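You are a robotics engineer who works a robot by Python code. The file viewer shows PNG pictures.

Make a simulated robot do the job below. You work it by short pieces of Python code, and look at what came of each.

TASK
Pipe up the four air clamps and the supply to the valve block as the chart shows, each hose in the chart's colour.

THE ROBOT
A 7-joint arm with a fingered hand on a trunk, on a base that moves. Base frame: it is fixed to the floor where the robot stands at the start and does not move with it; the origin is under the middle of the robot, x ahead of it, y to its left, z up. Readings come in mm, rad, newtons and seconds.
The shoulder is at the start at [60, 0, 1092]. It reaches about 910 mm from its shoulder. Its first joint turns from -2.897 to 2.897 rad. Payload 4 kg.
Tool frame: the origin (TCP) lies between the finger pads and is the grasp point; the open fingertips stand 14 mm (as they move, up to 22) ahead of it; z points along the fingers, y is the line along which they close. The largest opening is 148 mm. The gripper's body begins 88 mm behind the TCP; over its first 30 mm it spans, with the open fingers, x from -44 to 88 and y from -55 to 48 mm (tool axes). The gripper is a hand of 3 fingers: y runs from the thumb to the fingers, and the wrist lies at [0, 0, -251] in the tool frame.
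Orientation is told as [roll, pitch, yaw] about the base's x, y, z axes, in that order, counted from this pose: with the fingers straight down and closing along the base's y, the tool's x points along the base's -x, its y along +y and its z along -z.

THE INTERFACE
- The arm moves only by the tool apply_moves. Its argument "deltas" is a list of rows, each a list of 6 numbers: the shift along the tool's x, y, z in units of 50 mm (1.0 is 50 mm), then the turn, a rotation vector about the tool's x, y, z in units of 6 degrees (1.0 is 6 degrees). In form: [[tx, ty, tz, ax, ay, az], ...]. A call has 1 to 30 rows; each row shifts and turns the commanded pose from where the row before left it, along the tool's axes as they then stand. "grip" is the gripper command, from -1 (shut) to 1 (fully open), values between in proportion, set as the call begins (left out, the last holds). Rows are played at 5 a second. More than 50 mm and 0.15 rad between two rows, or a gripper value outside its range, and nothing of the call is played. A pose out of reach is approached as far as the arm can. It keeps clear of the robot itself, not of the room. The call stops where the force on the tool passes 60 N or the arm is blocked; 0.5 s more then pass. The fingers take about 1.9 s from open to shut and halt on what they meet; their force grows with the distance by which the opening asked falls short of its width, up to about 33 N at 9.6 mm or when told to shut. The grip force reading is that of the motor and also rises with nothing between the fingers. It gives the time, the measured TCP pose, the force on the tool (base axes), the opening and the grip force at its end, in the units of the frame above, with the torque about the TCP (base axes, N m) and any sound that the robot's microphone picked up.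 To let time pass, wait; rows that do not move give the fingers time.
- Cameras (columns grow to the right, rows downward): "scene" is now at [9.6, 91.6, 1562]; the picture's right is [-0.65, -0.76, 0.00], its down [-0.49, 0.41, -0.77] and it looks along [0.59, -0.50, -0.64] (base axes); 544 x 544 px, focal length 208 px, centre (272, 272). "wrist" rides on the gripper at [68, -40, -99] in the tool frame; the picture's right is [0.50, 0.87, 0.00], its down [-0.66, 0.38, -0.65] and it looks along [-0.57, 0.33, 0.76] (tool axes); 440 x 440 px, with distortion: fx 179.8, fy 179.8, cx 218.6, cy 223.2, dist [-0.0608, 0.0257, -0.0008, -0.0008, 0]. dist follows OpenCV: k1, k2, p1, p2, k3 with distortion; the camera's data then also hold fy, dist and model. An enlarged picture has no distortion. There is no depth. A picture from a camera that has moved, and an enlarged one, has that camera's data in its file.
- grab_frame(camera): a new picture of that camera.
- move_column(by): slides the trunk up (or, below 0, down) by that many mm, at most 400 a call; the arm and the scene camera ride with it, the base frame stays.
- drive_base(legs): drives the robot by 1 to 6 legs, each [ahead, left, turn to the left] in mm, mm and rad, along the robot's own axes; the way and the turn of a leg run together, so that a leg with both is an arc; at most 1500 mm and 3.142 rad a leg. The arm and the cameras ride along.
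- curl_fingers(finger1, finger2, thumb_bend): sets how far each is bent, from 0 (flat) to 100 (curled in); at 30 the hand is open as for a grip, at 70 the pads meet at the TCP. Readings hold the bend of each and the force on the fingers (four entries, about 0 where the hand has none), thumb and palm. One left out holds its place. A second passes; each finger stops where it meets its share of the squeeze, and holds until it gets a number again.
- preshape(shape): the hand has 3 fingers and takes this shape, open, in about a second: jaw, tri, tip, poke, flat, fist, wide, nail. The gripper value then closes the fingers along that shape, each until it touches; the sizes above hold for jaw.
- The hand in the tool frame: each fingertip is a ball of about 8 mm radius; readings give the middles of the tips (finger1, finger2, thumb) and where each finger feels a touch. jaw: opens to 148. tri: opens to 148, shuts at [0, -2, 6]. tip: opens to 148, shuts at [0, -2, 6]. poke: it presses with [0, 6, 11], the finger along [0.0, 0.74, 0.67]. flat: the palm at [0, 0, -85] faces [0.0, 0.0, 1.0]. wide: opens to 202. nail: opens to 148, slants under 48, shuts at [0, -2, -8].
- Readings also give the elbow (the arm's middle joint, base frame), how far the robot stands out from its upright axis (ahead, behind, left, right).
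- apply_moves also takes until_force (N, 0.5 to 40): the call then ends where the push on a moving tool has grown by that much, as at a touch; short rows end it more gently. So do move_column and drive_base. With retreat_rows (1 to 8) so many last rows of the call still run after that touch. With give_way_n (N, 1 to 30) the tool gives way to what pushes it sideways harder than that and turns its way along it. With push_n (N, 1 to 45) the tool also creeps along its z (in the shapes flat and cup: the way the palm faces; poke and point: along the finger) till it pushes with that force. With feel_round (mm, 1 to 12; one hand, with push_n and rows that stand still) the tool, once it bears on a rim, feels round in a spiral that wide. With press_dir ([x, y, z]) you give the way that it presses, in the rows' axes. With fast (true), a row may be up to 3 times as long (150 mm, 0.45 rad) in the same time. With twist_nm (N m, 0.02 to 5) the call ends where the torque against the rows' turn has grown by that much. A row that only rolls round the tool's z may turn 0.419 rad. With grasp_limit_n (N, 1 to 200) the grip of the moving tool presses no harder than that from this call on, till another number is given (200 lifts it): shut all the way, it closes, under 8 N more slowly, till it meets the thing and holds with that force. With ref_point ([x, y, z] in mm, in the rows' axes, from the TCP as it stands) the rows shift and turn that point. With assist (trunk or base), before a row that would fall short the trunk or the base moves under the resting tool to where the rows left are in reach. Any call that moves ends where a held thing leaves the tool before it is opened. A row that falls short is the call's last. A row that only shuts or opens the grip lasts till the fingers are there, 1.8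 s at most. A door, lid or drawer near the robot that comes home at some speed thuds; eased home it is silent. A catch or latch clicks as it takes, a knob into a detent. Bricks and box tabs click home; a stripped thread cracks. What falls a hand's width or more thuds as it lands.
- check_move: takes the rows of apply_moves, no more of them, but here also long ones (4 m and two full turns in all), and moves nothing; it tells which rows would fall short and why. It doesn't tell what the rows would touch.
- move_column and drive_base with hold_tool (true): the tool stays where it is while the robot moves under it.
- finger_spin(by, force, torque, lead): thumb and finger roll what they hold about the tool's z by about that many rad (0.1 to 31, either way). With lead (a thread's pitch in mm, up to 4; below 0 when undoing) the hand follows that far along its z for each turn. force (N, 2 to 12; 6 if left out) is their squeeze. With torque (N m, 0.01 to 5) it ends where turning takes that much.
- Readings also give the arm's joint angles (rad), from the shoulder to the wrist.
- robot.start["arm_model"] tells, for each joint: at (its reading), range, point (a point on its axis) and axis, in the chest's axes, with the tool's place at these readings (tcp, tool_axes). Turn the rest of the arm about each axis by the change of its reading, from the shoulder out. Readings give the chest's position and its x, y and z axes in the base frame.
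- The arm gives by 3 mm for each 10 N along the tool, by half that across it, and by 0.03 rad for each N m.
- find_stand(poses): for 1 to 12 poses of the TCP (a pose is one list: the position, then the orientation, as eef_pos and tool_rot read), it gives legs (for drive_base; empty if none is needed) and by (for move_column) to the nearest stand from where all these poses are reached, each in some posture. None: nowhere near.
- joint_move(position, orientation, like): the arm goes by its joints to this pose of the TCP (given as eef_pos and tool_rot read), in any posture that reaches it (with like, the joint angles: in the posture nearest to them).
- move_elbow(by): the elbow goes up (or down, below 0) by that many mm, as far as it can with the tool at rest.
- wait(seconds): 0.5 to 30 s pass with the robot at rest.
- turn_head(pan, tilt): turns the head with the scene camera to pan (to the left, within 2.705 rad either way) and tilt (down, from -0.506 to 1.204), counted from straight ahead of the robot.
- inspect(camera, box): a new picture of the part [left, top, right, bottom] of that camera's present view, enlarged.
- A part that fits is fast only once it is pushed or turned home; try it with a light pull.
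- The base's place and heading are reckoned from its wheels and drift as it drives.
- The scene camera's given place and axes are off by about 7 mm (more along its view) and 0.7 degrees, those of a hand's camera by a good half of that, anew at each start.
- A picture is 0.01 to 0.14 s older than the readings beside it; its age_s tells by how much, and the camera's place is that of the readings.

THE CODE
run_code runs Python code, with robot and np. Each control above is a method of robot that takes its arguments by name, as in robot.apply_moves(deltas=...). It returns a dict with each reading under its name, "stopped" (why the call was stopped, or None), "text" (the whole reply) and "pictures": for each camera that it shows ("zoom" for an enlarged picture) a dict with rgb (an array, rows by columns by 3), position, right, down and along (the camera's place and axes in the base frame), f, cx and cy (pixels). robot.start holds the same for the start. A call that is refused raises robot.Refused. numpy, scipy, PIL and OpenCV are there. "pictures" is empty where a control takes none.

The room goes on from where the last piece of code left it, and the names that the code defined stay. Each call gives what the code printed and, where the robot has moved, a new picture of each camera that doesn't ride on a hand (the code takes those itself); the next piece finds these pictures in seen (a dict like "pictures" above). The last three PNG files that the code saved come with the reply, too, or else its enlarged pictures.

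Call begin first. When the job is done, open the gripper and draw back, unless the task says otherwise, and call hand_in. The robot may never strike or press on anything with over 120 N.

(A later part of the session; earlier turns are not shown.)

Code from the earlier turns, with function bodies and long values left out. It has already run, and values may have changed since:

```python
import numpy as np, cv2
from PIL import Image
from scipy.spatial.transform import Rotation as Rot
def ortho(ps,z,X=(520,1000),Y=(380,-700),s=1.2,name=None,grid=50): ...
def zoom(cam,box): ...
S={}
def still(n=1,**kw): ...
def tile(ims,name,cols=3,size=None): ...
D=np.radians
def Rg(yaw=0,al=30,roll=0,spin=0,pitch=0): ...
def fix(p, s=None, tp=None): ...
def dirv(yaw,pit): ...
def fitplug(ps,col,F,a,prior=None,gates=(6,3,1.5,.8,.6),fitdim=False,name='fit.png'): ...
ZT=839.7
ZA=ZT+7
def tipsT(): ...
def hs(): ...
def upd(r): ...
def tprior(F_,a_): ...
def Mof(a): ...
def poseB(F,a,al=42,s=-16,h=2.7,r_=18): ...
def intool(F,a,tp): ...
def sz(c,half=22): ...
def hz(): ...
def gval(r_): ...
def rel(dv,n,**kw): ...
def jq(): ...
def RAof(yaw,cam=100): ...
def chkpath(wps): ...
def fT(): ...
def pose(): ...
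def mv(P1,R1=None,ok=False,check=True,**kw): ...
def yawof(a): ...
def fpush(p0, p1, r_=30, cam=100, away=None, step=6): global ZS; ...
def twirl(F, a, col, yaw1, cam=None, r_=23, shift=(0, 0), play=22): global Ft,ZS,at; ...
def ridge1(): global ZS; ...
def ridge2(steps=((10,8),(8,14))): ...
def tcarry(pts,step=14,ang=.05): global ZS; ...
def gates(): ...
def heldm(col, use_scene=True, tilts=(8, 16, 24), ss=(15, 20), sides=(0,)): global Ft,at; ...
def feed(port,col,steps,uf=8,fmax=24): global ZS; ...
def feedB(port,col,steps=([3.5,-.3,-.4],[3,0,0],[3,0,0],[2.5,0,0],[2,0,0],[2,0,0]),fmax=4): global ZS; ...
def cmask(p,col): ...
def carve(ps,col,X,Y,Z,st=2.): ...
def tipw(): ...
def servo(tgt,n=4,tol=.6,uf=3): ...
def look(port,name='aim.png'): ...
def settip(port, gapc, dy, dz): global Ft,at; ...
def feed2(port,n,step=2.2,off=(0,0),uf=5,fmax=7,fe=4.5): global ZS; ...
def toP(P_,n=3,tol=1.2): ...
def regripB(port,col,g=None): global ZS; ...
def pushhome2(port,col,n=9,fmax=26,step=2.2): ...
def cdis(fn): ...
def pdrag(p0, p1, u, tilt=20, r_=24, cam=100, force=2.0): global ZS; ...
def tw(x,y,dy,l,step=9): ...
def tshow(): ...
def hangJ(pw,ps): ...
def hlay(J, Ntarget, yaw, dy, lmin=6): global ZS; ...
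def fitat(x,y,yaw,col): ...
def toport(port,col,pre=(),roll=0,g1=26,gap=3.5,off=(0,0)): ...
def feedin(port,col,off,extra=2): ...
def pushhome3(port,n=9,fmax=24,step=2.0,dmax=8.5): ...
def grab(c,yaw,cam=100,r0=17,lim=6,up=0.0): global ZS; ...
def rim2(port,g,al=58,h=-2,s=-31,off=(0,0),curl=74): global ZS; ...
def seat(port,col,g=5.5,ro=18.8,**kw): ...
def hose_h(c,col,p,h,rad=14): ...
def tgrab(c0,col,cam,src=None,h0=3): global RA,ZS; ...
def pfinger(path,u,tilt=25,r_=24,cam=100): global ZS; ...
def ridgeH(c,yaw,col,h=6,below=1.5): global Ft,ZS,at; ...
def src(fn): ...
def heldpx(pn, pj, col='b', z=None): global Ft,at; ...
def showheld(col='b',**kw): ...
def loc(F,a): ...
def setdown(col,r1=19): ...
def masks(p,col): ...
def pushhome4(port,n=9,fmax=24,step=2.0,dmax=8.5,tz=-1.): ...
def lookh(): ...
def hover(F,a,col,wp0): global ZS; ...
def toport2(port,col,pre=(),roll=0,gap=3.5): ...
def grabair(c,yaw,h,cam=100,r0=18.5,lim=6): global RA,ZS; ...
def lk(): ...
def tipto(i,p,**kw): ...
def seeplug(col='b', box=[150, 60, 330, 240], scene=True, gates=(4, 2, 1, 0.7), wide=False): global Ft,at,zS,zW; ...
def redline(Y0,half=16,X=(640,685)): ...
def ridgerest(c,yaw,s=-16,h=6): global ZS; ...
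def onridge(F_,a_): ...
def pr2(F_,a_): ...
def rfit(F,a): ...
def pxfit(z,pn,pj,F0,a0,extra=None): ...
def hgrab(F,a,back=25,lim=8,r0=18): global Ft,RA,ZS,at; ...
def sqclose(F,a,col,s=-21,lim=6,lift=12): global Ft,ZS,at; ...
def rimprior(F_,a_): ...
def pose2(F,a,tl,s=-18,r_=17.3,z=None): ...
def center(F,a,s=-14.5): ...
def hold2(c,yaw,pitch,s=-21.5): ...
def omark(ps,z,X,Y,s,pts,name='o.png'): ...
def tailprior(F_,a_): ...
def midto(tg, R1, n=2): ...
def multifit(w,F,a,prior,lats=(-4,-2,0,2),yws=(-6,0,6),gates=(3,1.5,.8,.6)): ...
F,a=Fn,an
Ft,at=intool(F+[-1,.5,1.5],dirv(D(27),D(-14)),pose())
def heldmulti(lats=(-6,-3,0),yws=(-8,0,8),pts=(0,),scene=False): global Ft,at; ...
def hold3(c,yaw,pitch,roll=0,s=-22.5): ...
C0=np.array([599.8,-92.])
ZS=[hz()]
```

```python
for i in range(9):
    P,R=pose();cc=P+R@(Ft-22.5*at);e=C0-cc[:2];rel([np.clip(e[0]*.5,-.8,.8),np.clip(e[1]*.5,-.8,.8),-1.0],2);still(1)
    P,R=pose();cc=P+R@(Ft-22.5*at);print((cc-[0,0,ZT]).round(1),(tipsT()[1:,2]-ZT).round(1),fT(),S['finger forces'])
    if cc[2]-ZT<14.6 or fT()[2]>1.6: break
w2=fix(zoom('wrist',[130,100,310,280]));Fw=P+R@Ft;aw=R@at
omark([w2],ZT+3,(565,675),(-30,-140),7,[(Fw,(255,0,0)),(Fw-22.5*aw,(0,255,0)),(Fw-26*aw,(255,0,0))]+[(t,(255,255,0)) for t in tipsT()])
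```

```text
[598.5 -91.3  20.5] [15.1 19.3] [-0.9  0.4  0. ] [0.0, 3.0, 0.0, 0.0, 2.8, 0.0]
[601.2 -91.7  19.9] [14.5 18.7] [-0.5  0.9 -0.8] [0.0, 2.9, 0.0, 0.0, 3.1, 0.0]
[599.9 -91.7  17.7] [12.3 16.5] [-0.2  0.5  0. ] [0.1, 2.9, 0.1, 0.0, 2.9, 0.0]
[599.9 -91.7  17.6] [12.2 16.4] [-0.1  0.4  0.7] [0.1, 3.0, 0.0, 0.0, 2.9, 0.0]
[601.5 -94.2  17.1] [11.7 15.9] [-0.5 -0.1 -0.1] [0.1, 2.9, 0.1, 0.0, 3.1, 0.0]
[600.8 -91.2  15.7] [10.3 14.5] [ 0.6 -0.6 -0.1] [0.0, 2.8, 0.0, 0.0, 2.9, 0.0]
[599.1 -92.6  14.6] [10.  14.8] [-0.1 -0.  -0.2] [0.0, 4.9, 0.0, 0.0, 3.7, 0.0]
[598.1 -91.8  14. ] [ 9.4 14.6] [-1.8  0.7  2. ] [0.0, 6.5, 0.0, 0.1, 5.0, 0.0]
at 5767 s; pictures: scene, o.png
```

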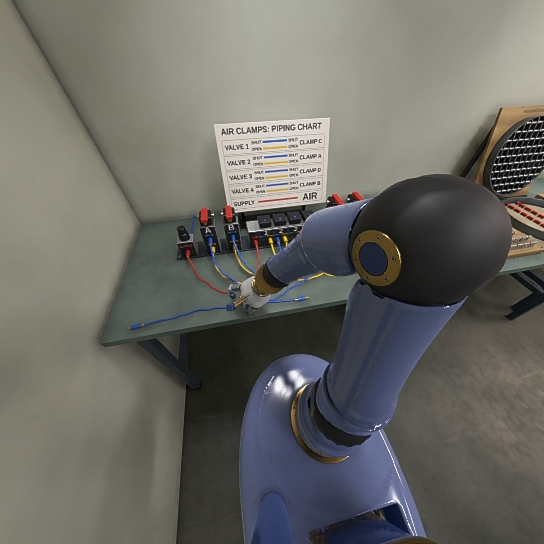

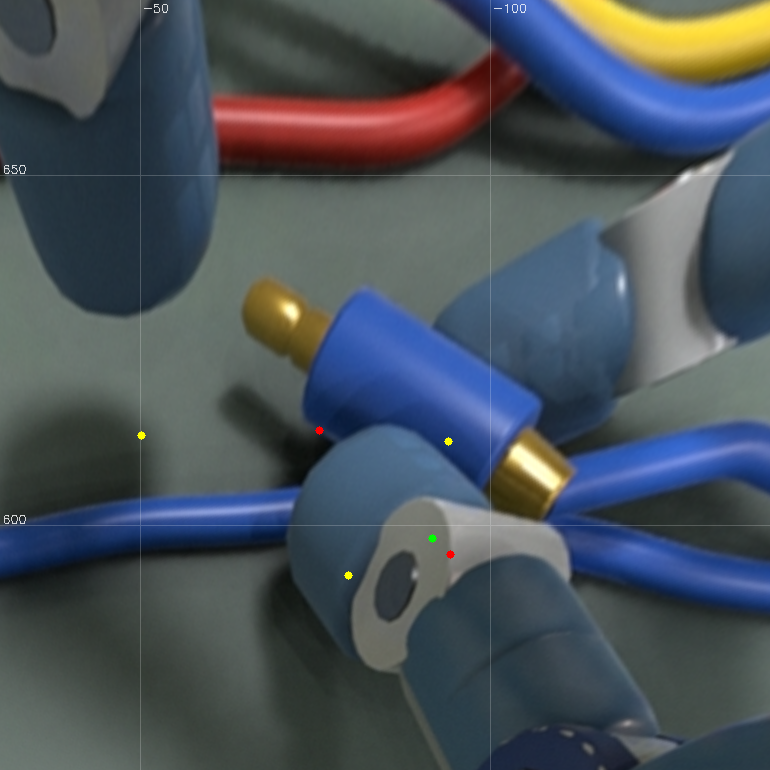

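```python
C0=np.array([601.2,-91.5]);rel([.5,0,2.5],2);still(1)
for i in range(8):
    P,R=pose();cc=P+R@(Ft-22.5*at);e=C0-cc[:2];rel([np.clip(e[0]*.6,-1.2,1.2),np.clip(e[1]*.5,-.8,.8),-.6 if np.linalg.norm(e)<1.6 else 0],2);still(1)
    P,R=pose();cc=P+R@(Ft-22.5*at);print((cc-[0,0,ZT]).round(1),(tipsT()[1:,2]-ZT).round(1),fT(),S['finger forces'])
    if np.linalg.norm(C0-cc[:2])<1.1 and (cc[2]-ZT<15.8 or S['finger forces'][1]>3.8): break
ZS=[hz()];Fw=P+R@Ft;aw=R@at
upd(robot.curl_fingers(finger2=60.5,thumb_bend=65));still(2);hs();ZS.append(hz())
robot.wait(seconds=2);still(1);w=hz();ZS.append(w)
a0=dirv(D(45),D(-15));F0=np.r_[(Fw-22.5*aw+22.5*a0)[:2],ZT+6.8]
tailprior=lambda F_,a_: np.r_[(F_[2]-7*np.sqrt(1-a_[2]**2)-ZT)/.6,(a_[2]-np.sin(D(-15)))/.04]
Fn,an,inf=multifit(w,F0,a0,tailprior,lats=(-3,0,3),yws=(-7,0,7))
tile([ZS[0]['rgb'],ZS[1]['rgb'],inf['ims'][0]],'t.png',3,440)
```

```text
[601.  -92.2  17.9] [12.2 16.3] [-0.4 -0.6 -0.8] [0.1, 2.5, 0.1, 0.1, 2.5, 0.0]
[600.9 -92.1  17.6] [11.9 16. ] [ 0.3 -0.7 -0.2] [0.1, 2.5, 0.0, 0.0, 2.4, 0.0]
[601.  -92.   17.4] [11.7 15.8] [ 0.5 -0.4 -1. ] [0.0, 2.5, 0.1, 0.0, 2.5, 0.0]
[599.3 -91.7  15.1] [ 9.4 13.5] [-0.2  0.1  0. ] [0.1, 2.5, 0.1, 0.1, 2.5, 0.0]
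[601.1 -91.8  15.6] [ 9.9 13.9] [-0.1  0.3 -0.1] [0.0, 3.4, 0.0, 0.1, 2.9, 0.0]
bend [54.0, 60.0, 64.0] ff [0.0, 0.5, 0.0, 0.0, 0.1, 0.1] gf 0.1 tips [[31.5, 18.2, 6.3], [-20.2, 13.7, 8.6], [0.4, -15.8, 4.5]] touch [None, [-22.5, 10.0, 18.6], None]
[614.7 -73.9 845.9] 50.4 -14.9 [189] 0.136 [[11.5, 14.0, 30.6], [-21.8, -20.2, -0.3], [-21.3, 18.6, -1.3]] [32.8 11.5 10.4]
at 5777 s; pictures: scene, t.png
```

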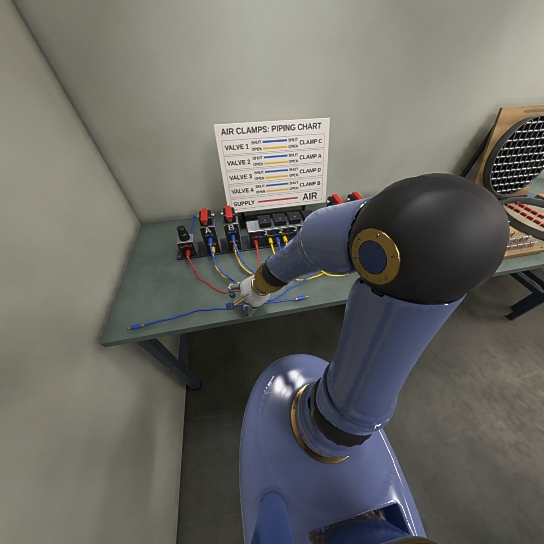

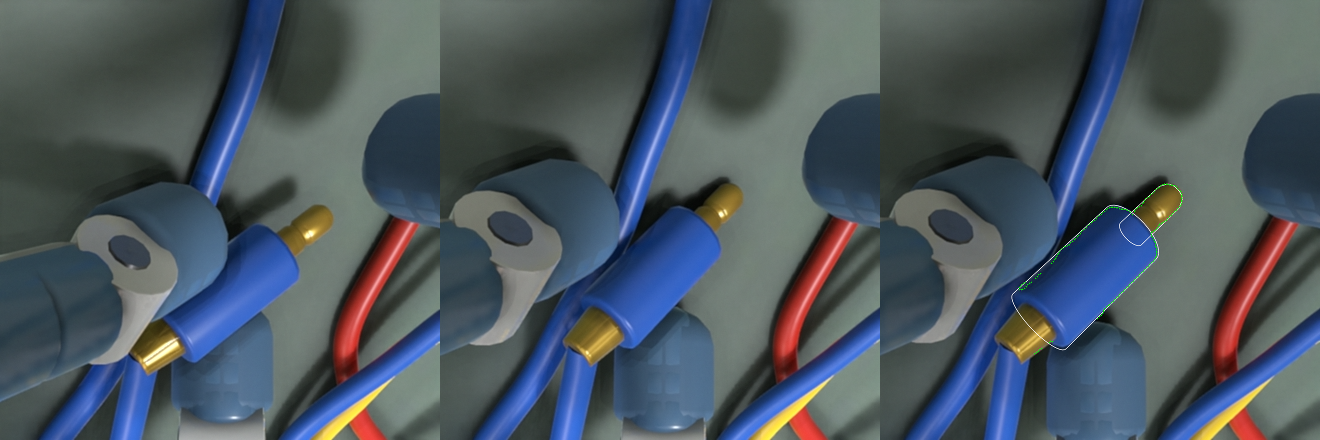

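```python
F,a=Fn,an;hs()
R_=Rot.from_rotvec(a*D(2.0)).as_matrix()@poseB(F,a,45,s=-21,h=0,r_=19)[1]
rel([0,0,3],2);still(1,grip=gval(21.5),grasp_limit_n=200);still(1);print(loc(F,a));ZS=[hz()]
m1=F+Mof(a)@np.array([-22.5,.3,1.5]);midto(m1,R_);print(loc(F,a),S['finger forces'],fT(),S['joint angles'])
w=hz();Fn,an,inf=multifit(w,F,a,tailprior,lats=(-2,0,2),yws=(-4,0,4))
tile([ZS[0]['rgb'],inf['ims'][0]],'t.png',2,500)
```

```text
bend [54.0, 59.0, 65.0] ff [0.0, 0.1, 0.0, 0.0, 1.4, 0.0] gf 0.9 tips [[31.5, 18.2, 6.3], [-25.3, 14.5, 6.3], [-0.2, -15.1, 6.2]] touch [None, None, [-4.9, -17.4, 15.3]]
[[-0.3, 10.4, 23.9], [-20.5, -13.2, 4.8], [-24.8, 24.1, -2.0]]
[[2.4, -2.2, 24.1], [-19.5, -19.9, 1.0], [-19.5, 18.2, 1.2]] [0.0, 0.0, 0.0, 0.1, 0.1, 0.0] [ 0.4  0.5 -0.2] [0.367, 0.113, 0.545, 2.433, 0.963, 0.365, -0.522]
[614.6 -73.  846.1] 49.7 -14.3 [195] 0.148 [[2.1, -2.8, 23.7], [-19.8, -20.8, 0.9], [-20.3, 17.3, 1.0]] [28.8 12.2 12.3]
at 5783 s; pictures: scene, t.png
```

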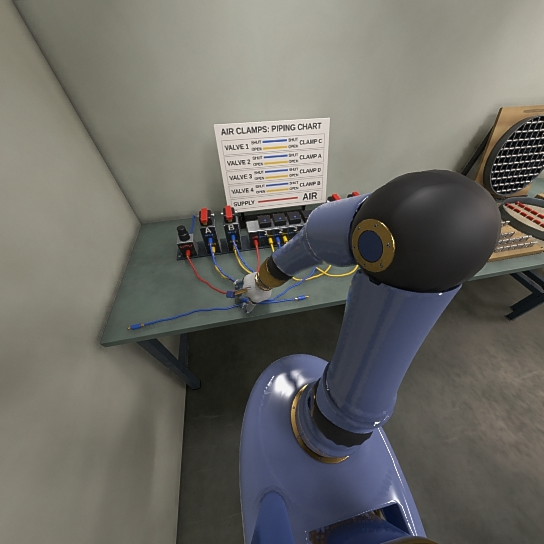

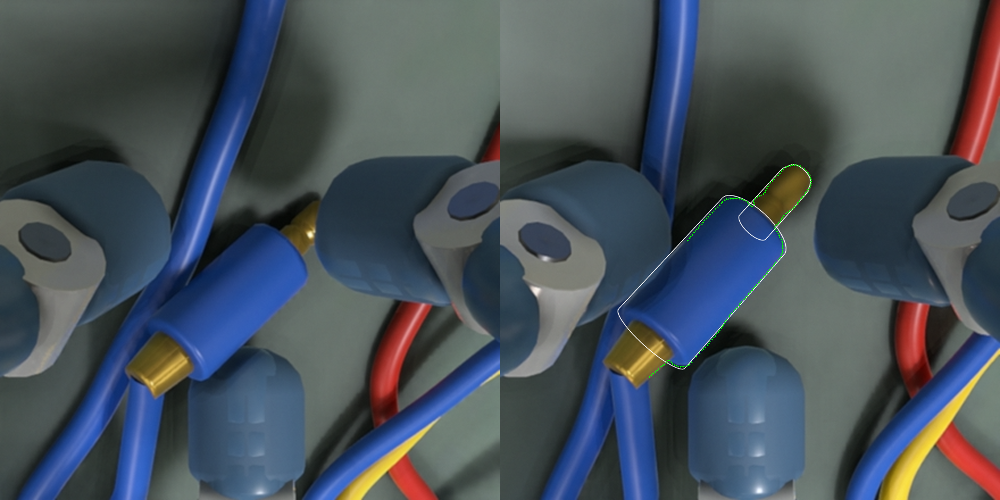

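```python
F,a=Fn,an
def lowtips(F,a,s,lat=.4,n=7,dz=-.8):
    for i in range(n):
        l=np.array(loc(F,a))[1:].mean(0);e=Mof(a)@np.array([s-l[0],lat-l[1],0]);far=np.linalg.norm(e)>1.5
        rel([np.clip(e[0]*.55,-1.2,1.2),np.clip(e[1]*.55,-1.2,1.2),0 if far and i<3 else dz],2);still(1);ff=S['finger forces']
        print(loc(F,a)[1:],(tipsT()[1:,2]-ZT).round(1),ff,fT())
        if max(ff[1],ff[4])>.4 or fT()[2]>2.2: break
l=np.array(loc(F,a))[1:].mean(0);e=Mof(a)@np.array([-23.8-l[0],.4-l[1],0]);e[2]=0;rel(e*.85,3);still(1);print(loc(F,a))
still(1,grip=gval(17.5));still(1);print(loc(F,a));ZS=[hz()]
lowtips(F,a,-22.3)
w=hz();Fn,an,inf=multifit(w,F,a,tailprior,lats=(-2,0,2),yws=(-4,0,4))
tile([ZS[0]['rgb'],inf['ims'][0]],'t.png',2,500)
```

```text
[[-1.9, -0.6, 22.5], [-23.8, -18.7, -0.3], [-24.3, 19.4, -0.3]]
[[-4.2, -0.3, 19.2], [-22.2, -15.3, 0.6], [-23.4, 15.7, 1.7]]
[[-22.3, -15.3, 0.7], [-23.4, 15.7, 1.8]] [12.6 13.9] [0.1, 0.1, 0.1, 0.0, 0.1, 0.1] [ 0.  -0.1 -0.4]
[[-22.3, -13.8, 1.7], [-23.1, 16.5, 3.4]] [13.5 15.4] [0.0, 0.2, 0.0, 0.0, 0.0, 0.0] [0.  0.8 2.1]
[[-22.1, -13.9, 1.4], [-22.8, 16.3, 3.2]] [13.2 15.1] [0.1, 0.0, 0.1, 0.1, 0.0, 0.0] [-1.4  1.   4.2]
[607.8 -73.7 846.4] 49.0 -14.9 [61] 0.168 [[0.6, -3.6, 20.8], [-17.0, -18.8, 2.1], [-18.2, 11.4, 3.8]] [26.7 13.2 15.1]
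at 5789 s; pictures: scene, t.png
```

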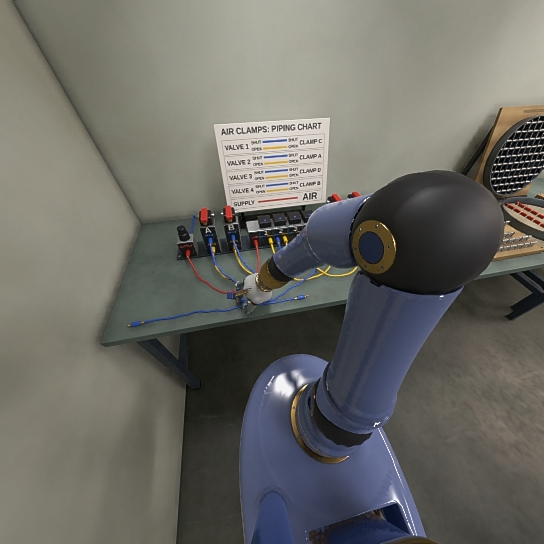

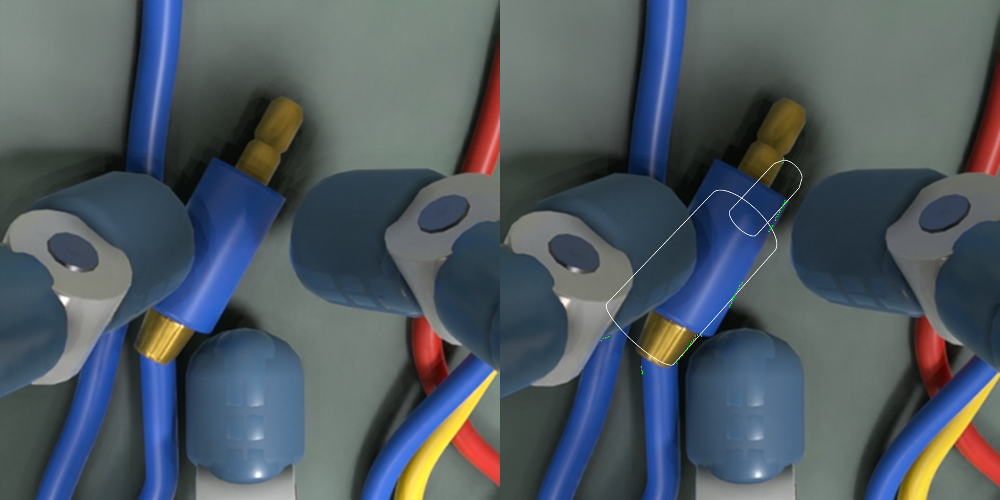

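```python
hs();print(S['moment'],S['force']);rel([0,0,9],3);still(2);print(fT(),(tipsT()[:,2]-ZT).round(1))
w=hz();Fn,an,inf=multifit(w,np.array([617,-69,ZA]),dirv(D(56),0),tprior,lats=(-3,0,3),yws=(-6,0,6))
w2=fix(zoom('wrist',[130,100,310,280]))
omark([w2],ZT+3,(565,675),(-30,-140),6,[(Fn,(255,0,0)),(Fn-21*an,(0,255,0)),(Fn-26*an,(255,0,0))]+[(t,(255,255,0)) for t in tipsT()])
Image.fromarray(inf['ims'][0]).resize((500,500)).save('fit.png')
```

```text
bend [65.0, 65.0, 65.0] ff [0.1, 0.0, 0.1, 0.1, 0.0, 0.0] gf 0.0 tips [[14.9, 8.6, 6.1], [-15.0, 9.1, 6.2], [0.4, -17.0, 5.3]] touch None
[0.06, 0.04, -0.01] [-0.9, 1.5, 4.2]
[-0.2  0.1 -0.1] [34.3 20.8 21.3]
[607.1 -66.8 846.7] 71.9 0.0 [196] 0.142 [[-2.6, -8.8, 27.3], [-28.8, -14.3, 13.9], [-17.6, 14.4, 14.3]] [34.3 20.8 21.3]
at 5790 s; pictures: scene, o.png, fit.png
```

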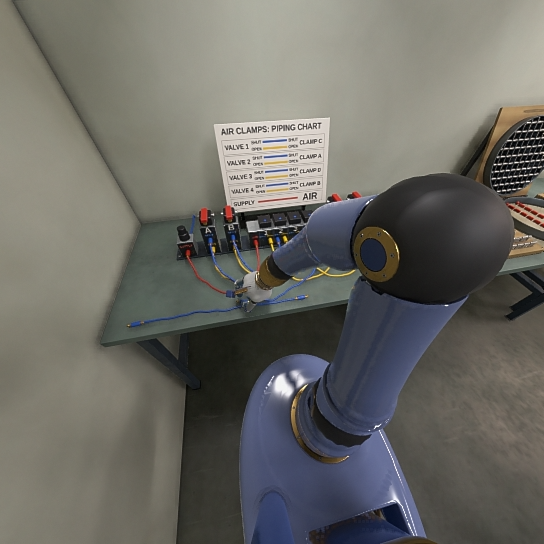

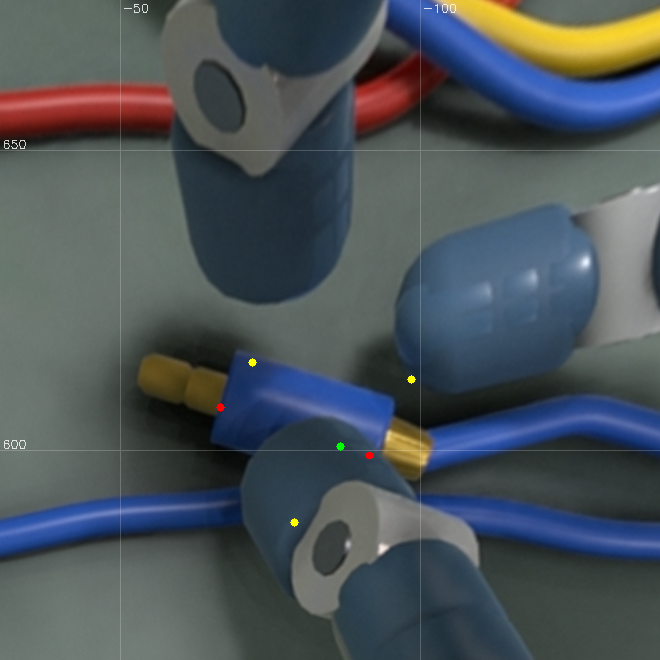

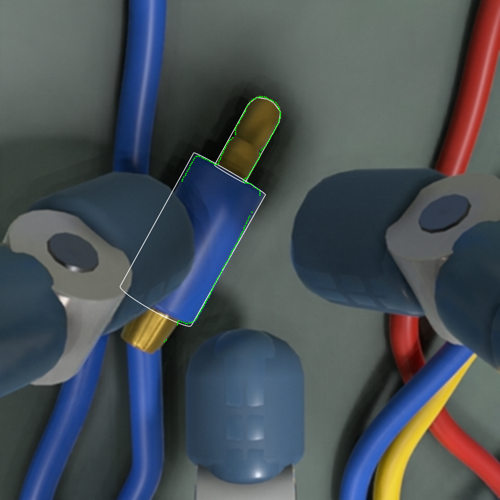

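```python
F,a=Fn,an
rel([0,0,55],5);mv([600,-50,935],Rg(40,8,0,-30))
pdrag(np.array([590.5,-55]),np.array([573,-55]),(-0.1,1),tilt=22,cam=100)
mv([630,-380,985],RAof(90,100)); still(1)
z2=sz(np.array([605,-110,ZT]),34); ortho([z2],ZA,(540,700),(20,-240),4,'o.png')
```

```text
tips [[19.2, 16.6, -1.9], [3.1, -20.2, -14.4], [-22.4, 11.3, -1.6]] 1
down [589.  -53.9 854.7] 15.0 [0.1, 0.0, 0.0, 0.0, 0.1, 0.1] [ 0.2 -0.3  0.7]
[583.3 -55.  853.7] [0.1, 0.0, 0.0, 0.1, 0.1, 0.0] [1.8 0.3 3.5]
[573.5 -53.7 851.6] [0.1, 0.0, 0.0, 0.1, 0.1, 0.0] [ 1.7 -0.5  5.2]
at 5805 s; pictures: scene, t.png, o.png
```

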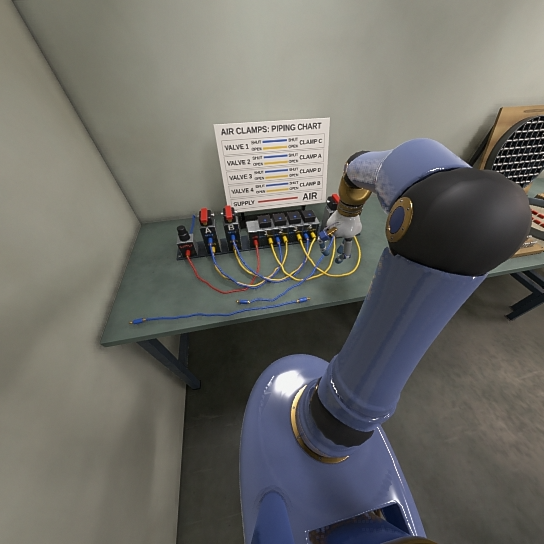

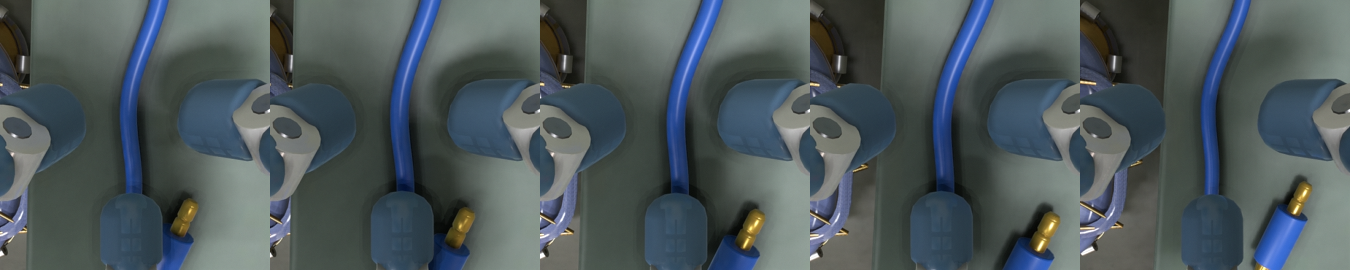

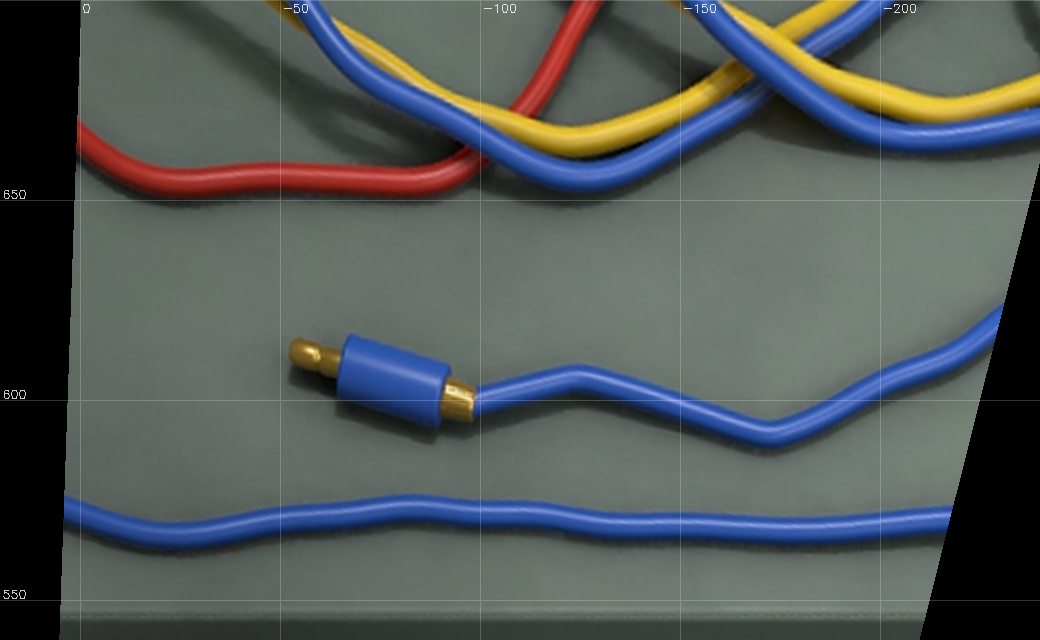

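```python
F,a=fitat(608,-66,76,'b'); AL=44
F,a=hover(F,a,'b',[([650,-330,1000],Rg(30,18,0,-30)),([630,-115,965],Rg(60,32,0,-30))])
```

```text
[609.  -66.  846.7] 73.2 [214] 0.21
44 every row is in reach
[0.607, 0.258, 0.585, 2.389, 1.134, 0.668, -1.25]
refit [-1.9 -0.2 -0. ] [0.294 0.956 0.001] [167] 0.164
[[0.7, -1.9, 34.6], [-22.7, -20.0, 12.8], [-22.1, 16.1, 14.3]]
at 5813 s; pictures: scene, fit.png
```

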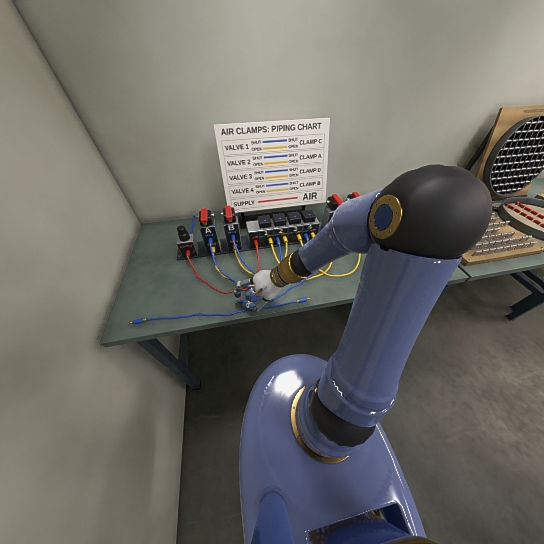

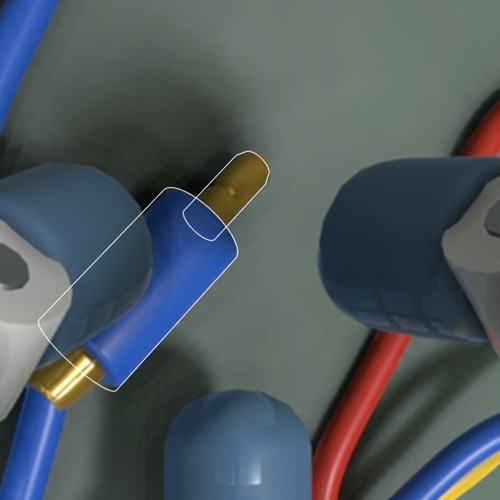

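```python
still(1,grip=gval(19)); sqclose(F,a,'b'); showheld('b',gates=(3,1.5,.8,.6),sa=.15)
```

```text
over [[-8.8, 0.9, 20.7], [-21.2, -10.0, 7.3], [-21.2, 13.3, 7.6]]
down 0 [-0.3  2.2  4.3] [0.0, 0.3, 0.1, 0.1, 1.0, 0.1] [[-3.5, 1.0, 22.7], [-18.3, -10.8, 8.5], [-19.2, 14.5, 7.8]] [-0.3  0.1  1.7]
half [0.0, 0.5, 0.1, 0.0, 1.2, 0.0] [[-2.9, 0.5, 21.1], [-20.4, -12.0, 4.1], [-20.3, 14.9, 4.8]] [-0.3 -0.5  1.5]
closed [0.1, 2.5, 0.0, 0.1, 2.4, 0.0] [[-6.5, 1.2, 19.2], [-18.3, -11.4, 4.2], [-19.9, 14.8, 5.3]] [-0.2  0.3  0.1]
pressed [0.0, 3.5, 0.0, 0.1, 3.8, 0.0] [[-7.6, 1.0, 17.8], [-19.2, -11.2, 4.3], [-20.8, 13.5, 3.8]] [ 0.  -0.6  1.8]
up [0.1, 2.8, 0.0, 0.1, 3.0, 0.0] [69.0, 67.0, 66.0]
held [0.0, 4.0, 0.1, 0.1, 4.2, 0.0] [71.0, 67.0, 66.0]
contacts s [-19.8 -19.5] Ft [ 4.4  1.7 21.9] axis [0.987 0.046 0.152] tilt to z 45.8 [94] 0.141
F [604.4 -65.4 862.2] yaw 75.8 pitch 0.0 [[-11.6, -0.7, 16.6], [-20.0, -11.9, 3.9], [-19.2, 11.8, 3.5]] [0.0, 4.0, 0.1, 0.1, 4.2, 0.0]
at 5827 s; pictures: scene, t.png, o.png
```

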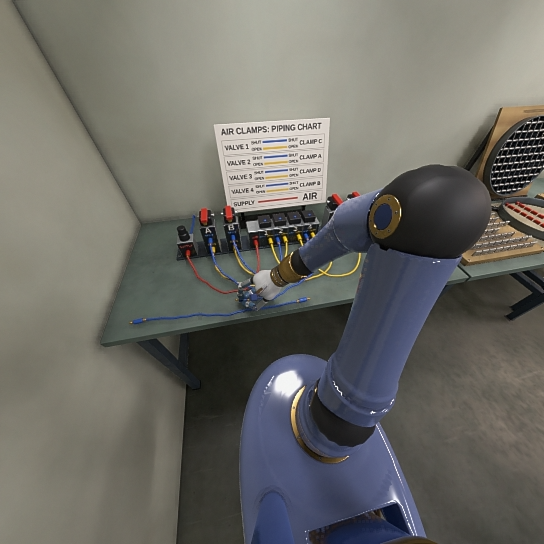

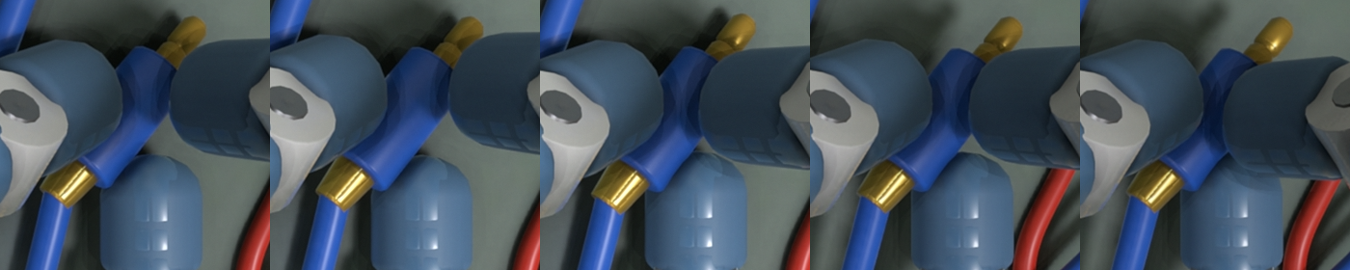

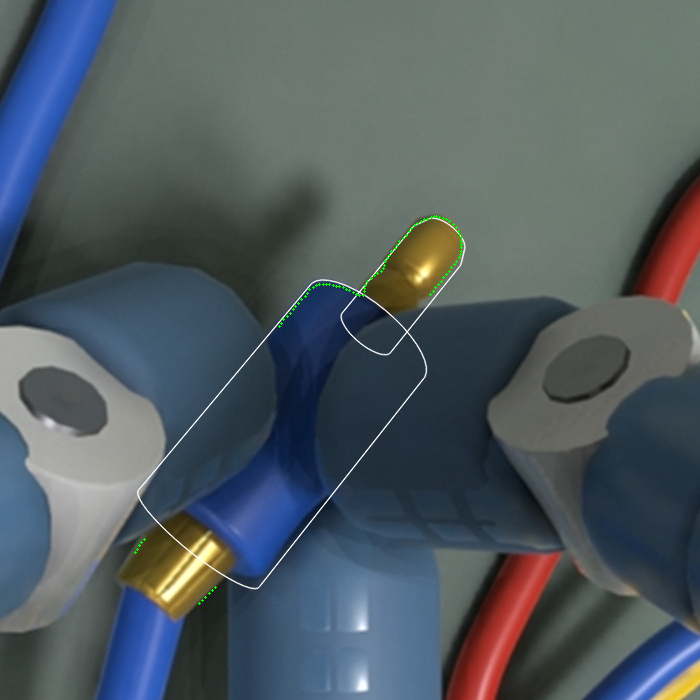

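```python
C0=np.array([569.5,-112.])
wps=[hold3((590,-95,ZT+25),70,-7),hold3((C0[0],C0[1],ZT+21),62,-14)]
print(chkpath(wps+[hold3((C0[0]-2,C0[1]-2,ZT+8),62,-14)]))
for P1,R1 in wps: mv(P1,R1,step=5,ang=.04)
still(1);print(S['finger forces'],S['bend'],S['joint angles']);P,R=pose();Fw=P+R@Ft;aw=R@at;print((Fw-22.5*aw).round(1))
w2=fix(zoom('wrist',[130,100,310,280]))
omark([w2],ZT+3,(540,640),(-50,-170),7,[(Fw,(255,0,0)),(Fw-22.5*aw,(0,255,0)),(Fw-26*aw,(255,0,0))]+[(t,(255,255,0)) for t in tipsT()])
```

```text
every row is in reach
[0.1, 4.0, 0.0, 0.1, 4.2, 0.0] [71.0, 67.0, 66.0] [0.513, 0.028, 0.564, 2.487, 0.946, 0.539, -0.733]
[ 570.5 -112.3  859.8]
at 5830 s; pictures: scene, o.png
```

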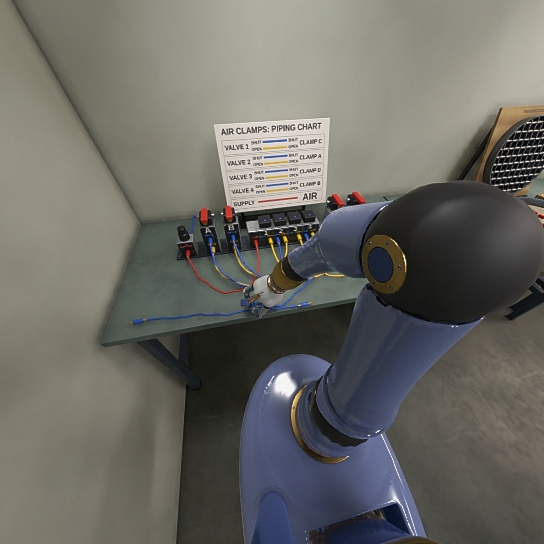

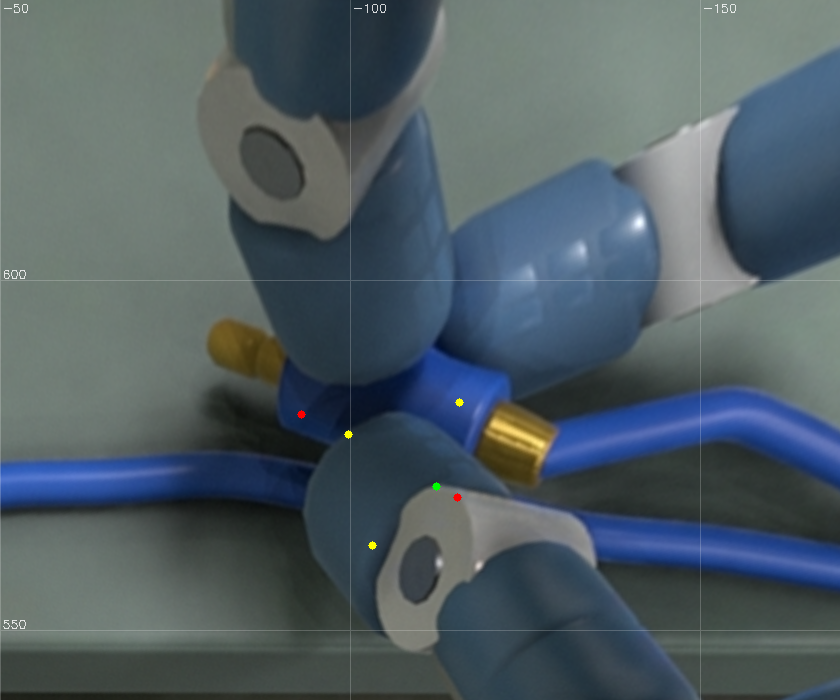

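```python
C0=np.array([567.8,-112.])
for yw in (56,58,60,62):
    t=chkpath([hold3((C0[0],C0[1],ZT+19),yw,-14,s=-21),hold3((C0[0]-2,C0[1]-2,ZT+8),yw,-14,s=-21)]);print(yw,t[:40])
    if t.startswith('every'): break
yw+=1
mv(*hold3((C0[0],C0[1],ZT+17.5),yw,-14,s=-21),step=2.5,ang=.03);still(1);f0=S['finger forces'][1]
for i in range(9):
    P,R=pose();cc=P+R@(Ft-21*at);e=C0-cc[:2];rel([np.clip(e[0]*.5,-.8,.8),np.clip(e[1]*.5,-.8,.8),-1.1],2);still(1)
    P,R=pose();cc=P+R@(Ft-21*at);print((cc-[0,0,ZT]).round(1),(tipsT()[1:,2]-ZT).round(1),fT(),S['finger forces'])
    if cc[2]-ZT<11.6 or fT()[2]>1.6 or S['finger forces'][1]>f0+.8: break
ZS=[hz()];Fw=P+R@Ft;aw=R@at
tile([z_['rgb'] for z_ in ZS],'t.png',1,440)
```

```text
56 every row is in reach
[ 567.1 -112.5   17.8] [21.1 20.8] [-0.   0.1 -0.8] [0.0, 4.1, 0.0, 0.0, 4.1, 0.0]
[ 568.6 -110.9   17.3] [19.6 20.4] [ 0.8 -0.4 -0.1] [0.0, 3.9, 0.1, 0.0, 4.0, 0.0]
[ 567.3 -111.5   15.1] [17.6 18.2] [ 1.4 -0.5  0.7] [0.0, 2.9, 0.0, 0.0, 2.7, 0.0]
[ 568.2 -112.4   13.6] [16.1 16.7] [ 0.4 -0.7  0.9] [0.0, 3.1, 0.0, 0.0, 3.0, 0.0]
[ 567.7 -111.9   13.7] [17.4 17.1] [ 0.8 -0.   1.2] [0.0, 4.2, 0.0, 0.0, 3.7, 0.1]
[ 568.1 -110.6   12. ] [15.7 15.4] [0.9 0.5 2.9] [1.6, 5.8, 0.1, 0.0, 5.2, 0.0]
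at 5839 s; pictures: scene, t.png
```

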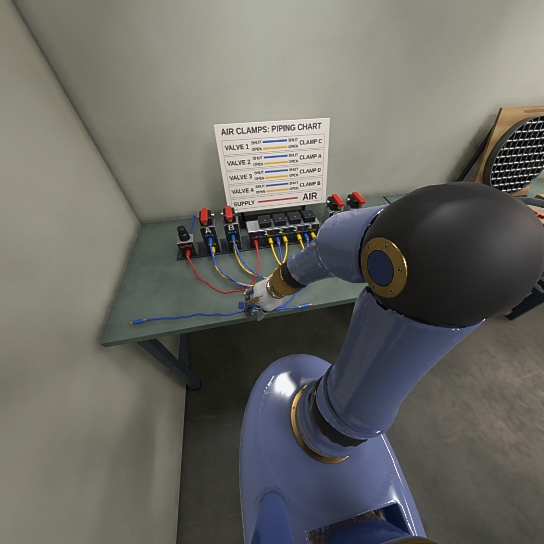

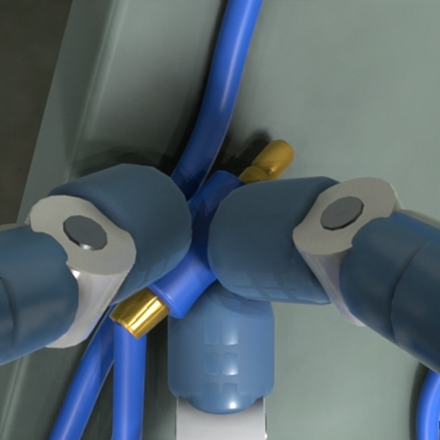

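```python
heldmulti(lats=(-6,-3),yws=(-18,-10),pts=(0,));print((tipsT()-[0,0,ZT]).round(1),S['bend'],fT())
```

```text
[579.8 -92.9 848.1] yaw 56.0 pitch -9.1 [95] 0.15 tips [[-9.7, -0.9, 14.7], [-19.1, -13.4, 4.3], [-19.7, 12.1, 4.0]] touch [[-6.2, -0.2, 7.3], [-19.8, -4.7, 3.5], [-20.4, 6.3, 2.9]] AL 39.4 [1.6, 5.8, 0.1, 0.0, 5.2, 0.0]
[[ 576.5  -99.4   24.5]
 [ 580.8 -115.5   15.7]
 [ 559.3 -101.7   15.4]] [71.0, 67.0, 66.0] [0.9 0.5 2.9]
at 5839 s; pictures: o.png
```

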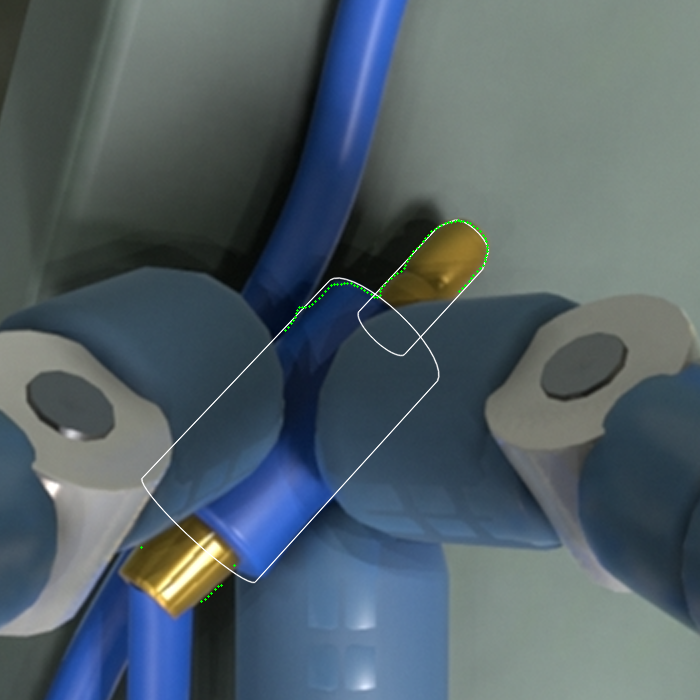

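```python
P,R=pose();Fw=P+R@Ft+[0,0,-.5];aw=dirv(D(56),D(-14));ah=dirv(D(56),0);m0=tipsT()[1:].mean(0)
upd(robot.curl_fingers(finger1=62,finger2=65.5,thumb_bend=65.5));ZS=[hz()];print(S['bend'],S['finger forces'],(tipsT()-[0,0,ZT]).round(1).tolist())
tg=m0-2.6*ah;tg[2]=ZT+10.2
for i in range(4):
    e=tg-tipsT()[1:].mean(0);rel(np.r_[np.clip(e[:2]*.6,-1.2,1.2),max(e[2]*.8,-2.4)],2);ff=S['finger forces'];print((tipsT()[1:].mean(0)-tg).round(1),(tipsT()[1:,2]-ZT).round(1),ff,fT())
    if max(ff[1],ff[4])>.6 or fT()[2]>2 or tipsT()[1:,2].mean()<ZT+10.7: break
ZS.append(hz())
still(1,grip=gval(13),grasp_limit_n=5);still(1);hs();print((tipsT()[1:,2]-ZT).round(1),fT());ZS.append(hz())
Ft,at=intool(Fw,aw,pose())
rel([1,1,12],4);still(1);hs();ZS.append(hz())
tile([z_['rgb'] for z_ in ZS],'t.png',4,330)
heldmulti(lats=(-2,1),yws=(-8,0),pts=(0,))
```

```text
[66.0, 65.0, 65.0] [0.0, 0.0, 0.0, 0.0, 0.2, 0.0] [[580.6, -92.2, 27.8], [580.3, -118.2, 14.6], [556.2, -101.3, 13.6]]
[-1.1 -1.9  1.7] [12.1 11.7] [0.0, 0.1, 0.0, 0.1, 0.1, 0.0] [ 0.4 -0.3 -0.8]
[0.  0.8 1.1] [11.4 11.2] [0.1, 0.0, 0.0, 0.0, 3.3, 0.0] [-0.8  0.1  3.8]
bend [66.0, 66.0, 67.0] ff [1.4, 3.5, 0.1, 0.0, 3.5, 0.1] gf 3.7 tips [[13.2, 8.4, 4.7], [-11.9, 9.3, 5.5], [0.0, -13.9, 5.7]] touch [[11.1, 11.6, 14.2], [-7.8, 3.8, 6.0], [-2.2, -7.3, 4.5]]
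[11.6 11.5] [0.1 0.6 1.8]
bend [67.0, 66.0, 67.0] ff [0.2, 3.0, 0.0, 0.0, 3.0, 0.0] gf 2.9 tips [[13.2, 7.7, 3.6], [-11.9, 9.3, 5.5], [0.0, -13.9, 5.7]] touch [None, [-8.5, 4.6, 5.4], [-2.6, -8.5, 5.1]]
[588.3 -91.4 861.3] yaw 49.1 pitch -11.9 [49] 0.08 tips [[-8.5, 1.8, 13.3], [-21.3, -13.3, -2.3], [-24.6, 12.5, -3.1]] touch [[-21.6, -7.0, -1.4], [-24.3, 7.1, -2.0]] AL 41.8 [0.2, 3.0, 0.0, 0.0, 3.0, 0.0]
at 5844 s; pictures: scene, t.png, o.png
```

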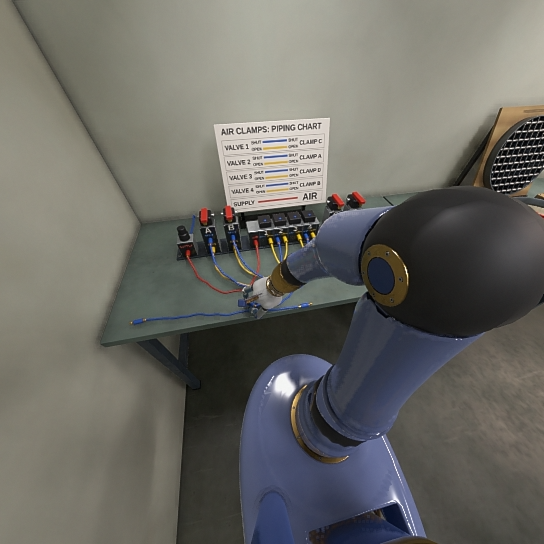

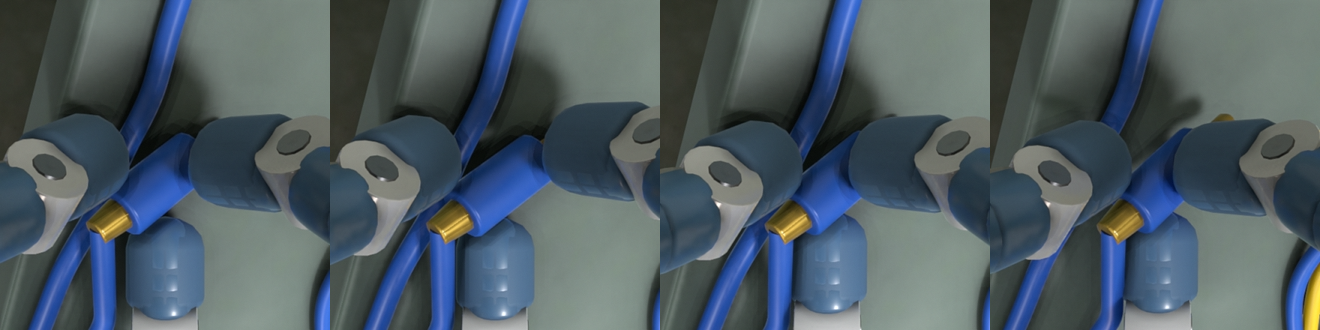

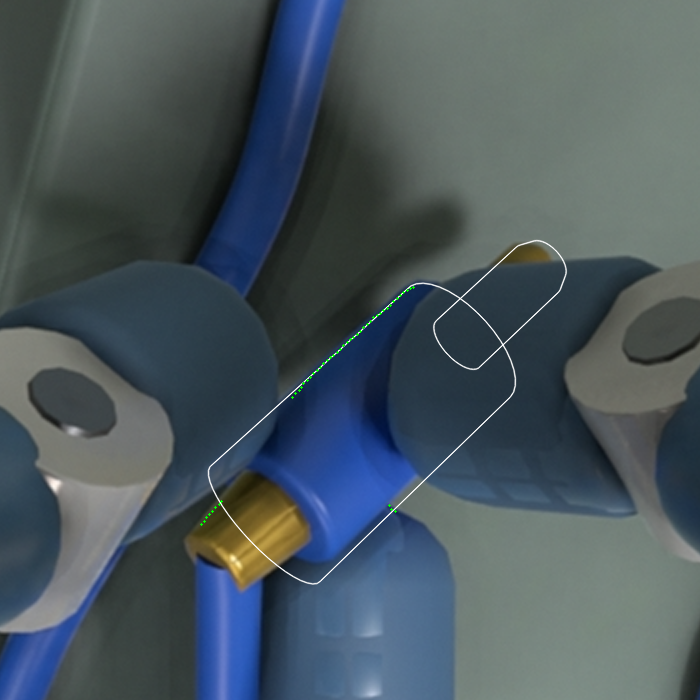

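```python
upd(robot.curl_fingers(finger1=62));still(1);hs()
heldmulti(lats=(-1,1),yws=(-4,4),pts=(-4,4))
```

```text
bend [62.0, 66.0, 67.0] ff [0.0, 2.9, 0.1, 0.0, 3.0, 0.0] gf 3.1 tips [[20.6, 10.7, 6.1], [-11.9, 9.3, 5.5], [0.0, -13.9, 5.7]] touch [None, [-8.8, 3.2, 5.6], [-1.8, -7.6, 5.9]]
[592.4 -92.5 854.5] yaw 39.0 pitch -24.8 [79] 0.119 tips [[-10.4, 7.3, 20.7], [-22.9, -13.4, -0.9], [-30.0, 11.4, -4.3]] touch [[-25.0, -6.4, -1.5], [-27.7, 6.2, -2.3]] AL 52.9 [0.0, 2.9, 0.1, 0.0, 3.0, 0.0]
at 5845 s; pictures: scene, o.png
```

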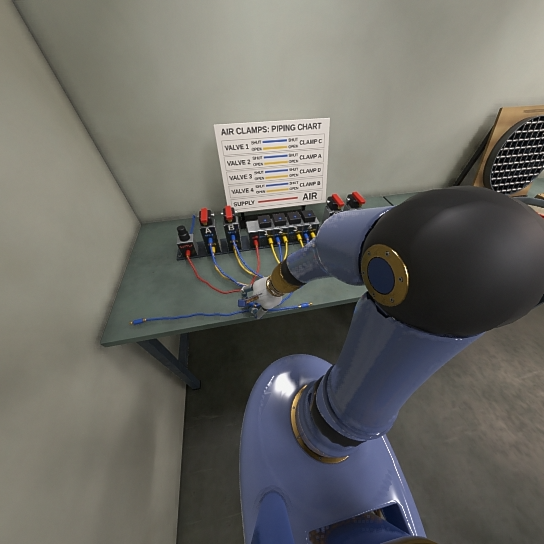

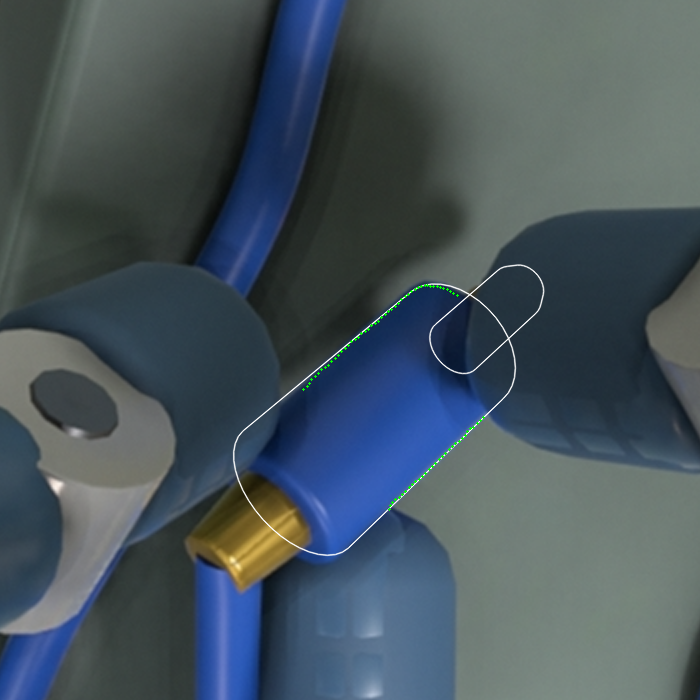

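```python
upd(robot.curl_fingers(finger1=54));still(1);hs()
P,R=pose();Ft,at=intool(np.array([588.3,-91.4,860]),dirv(D(48),D(-15)),(P,R))
heldmulti(lats=(-1,1),yws=(-4,4),pts=(-4,4))
```

```text
bend [60.0, 66.0, 67.0] ff [0.0, 2.9, 0.0, 0.0, 3.0, 0.1] gf 2.9 tips [[23.6, 12.2, 5.9], [-11.9, 9.3, 5.5], [0.0, -13.9, 5.7]] touch [None, [-7.8, 3.4, 6.1], [-1.1, -8.1, 5.1]]
[591.4 -92.3 855.9] yaw 39.6 pitch -24.0 [114] 0.135 tips [[-7.2, 7.5, 22.7], [-21.9, -14.0, -1.7], [-28.8, 11.0, -4.9]] touch [[-23.1, -6.3, -1.8], [-27.1, 6.4, -2.2]] AL 52.2 [0.0, 2.9, 0.0, 0.0, 3.0, 0.1]
at 5846 s; pictures: scene, o.png
```

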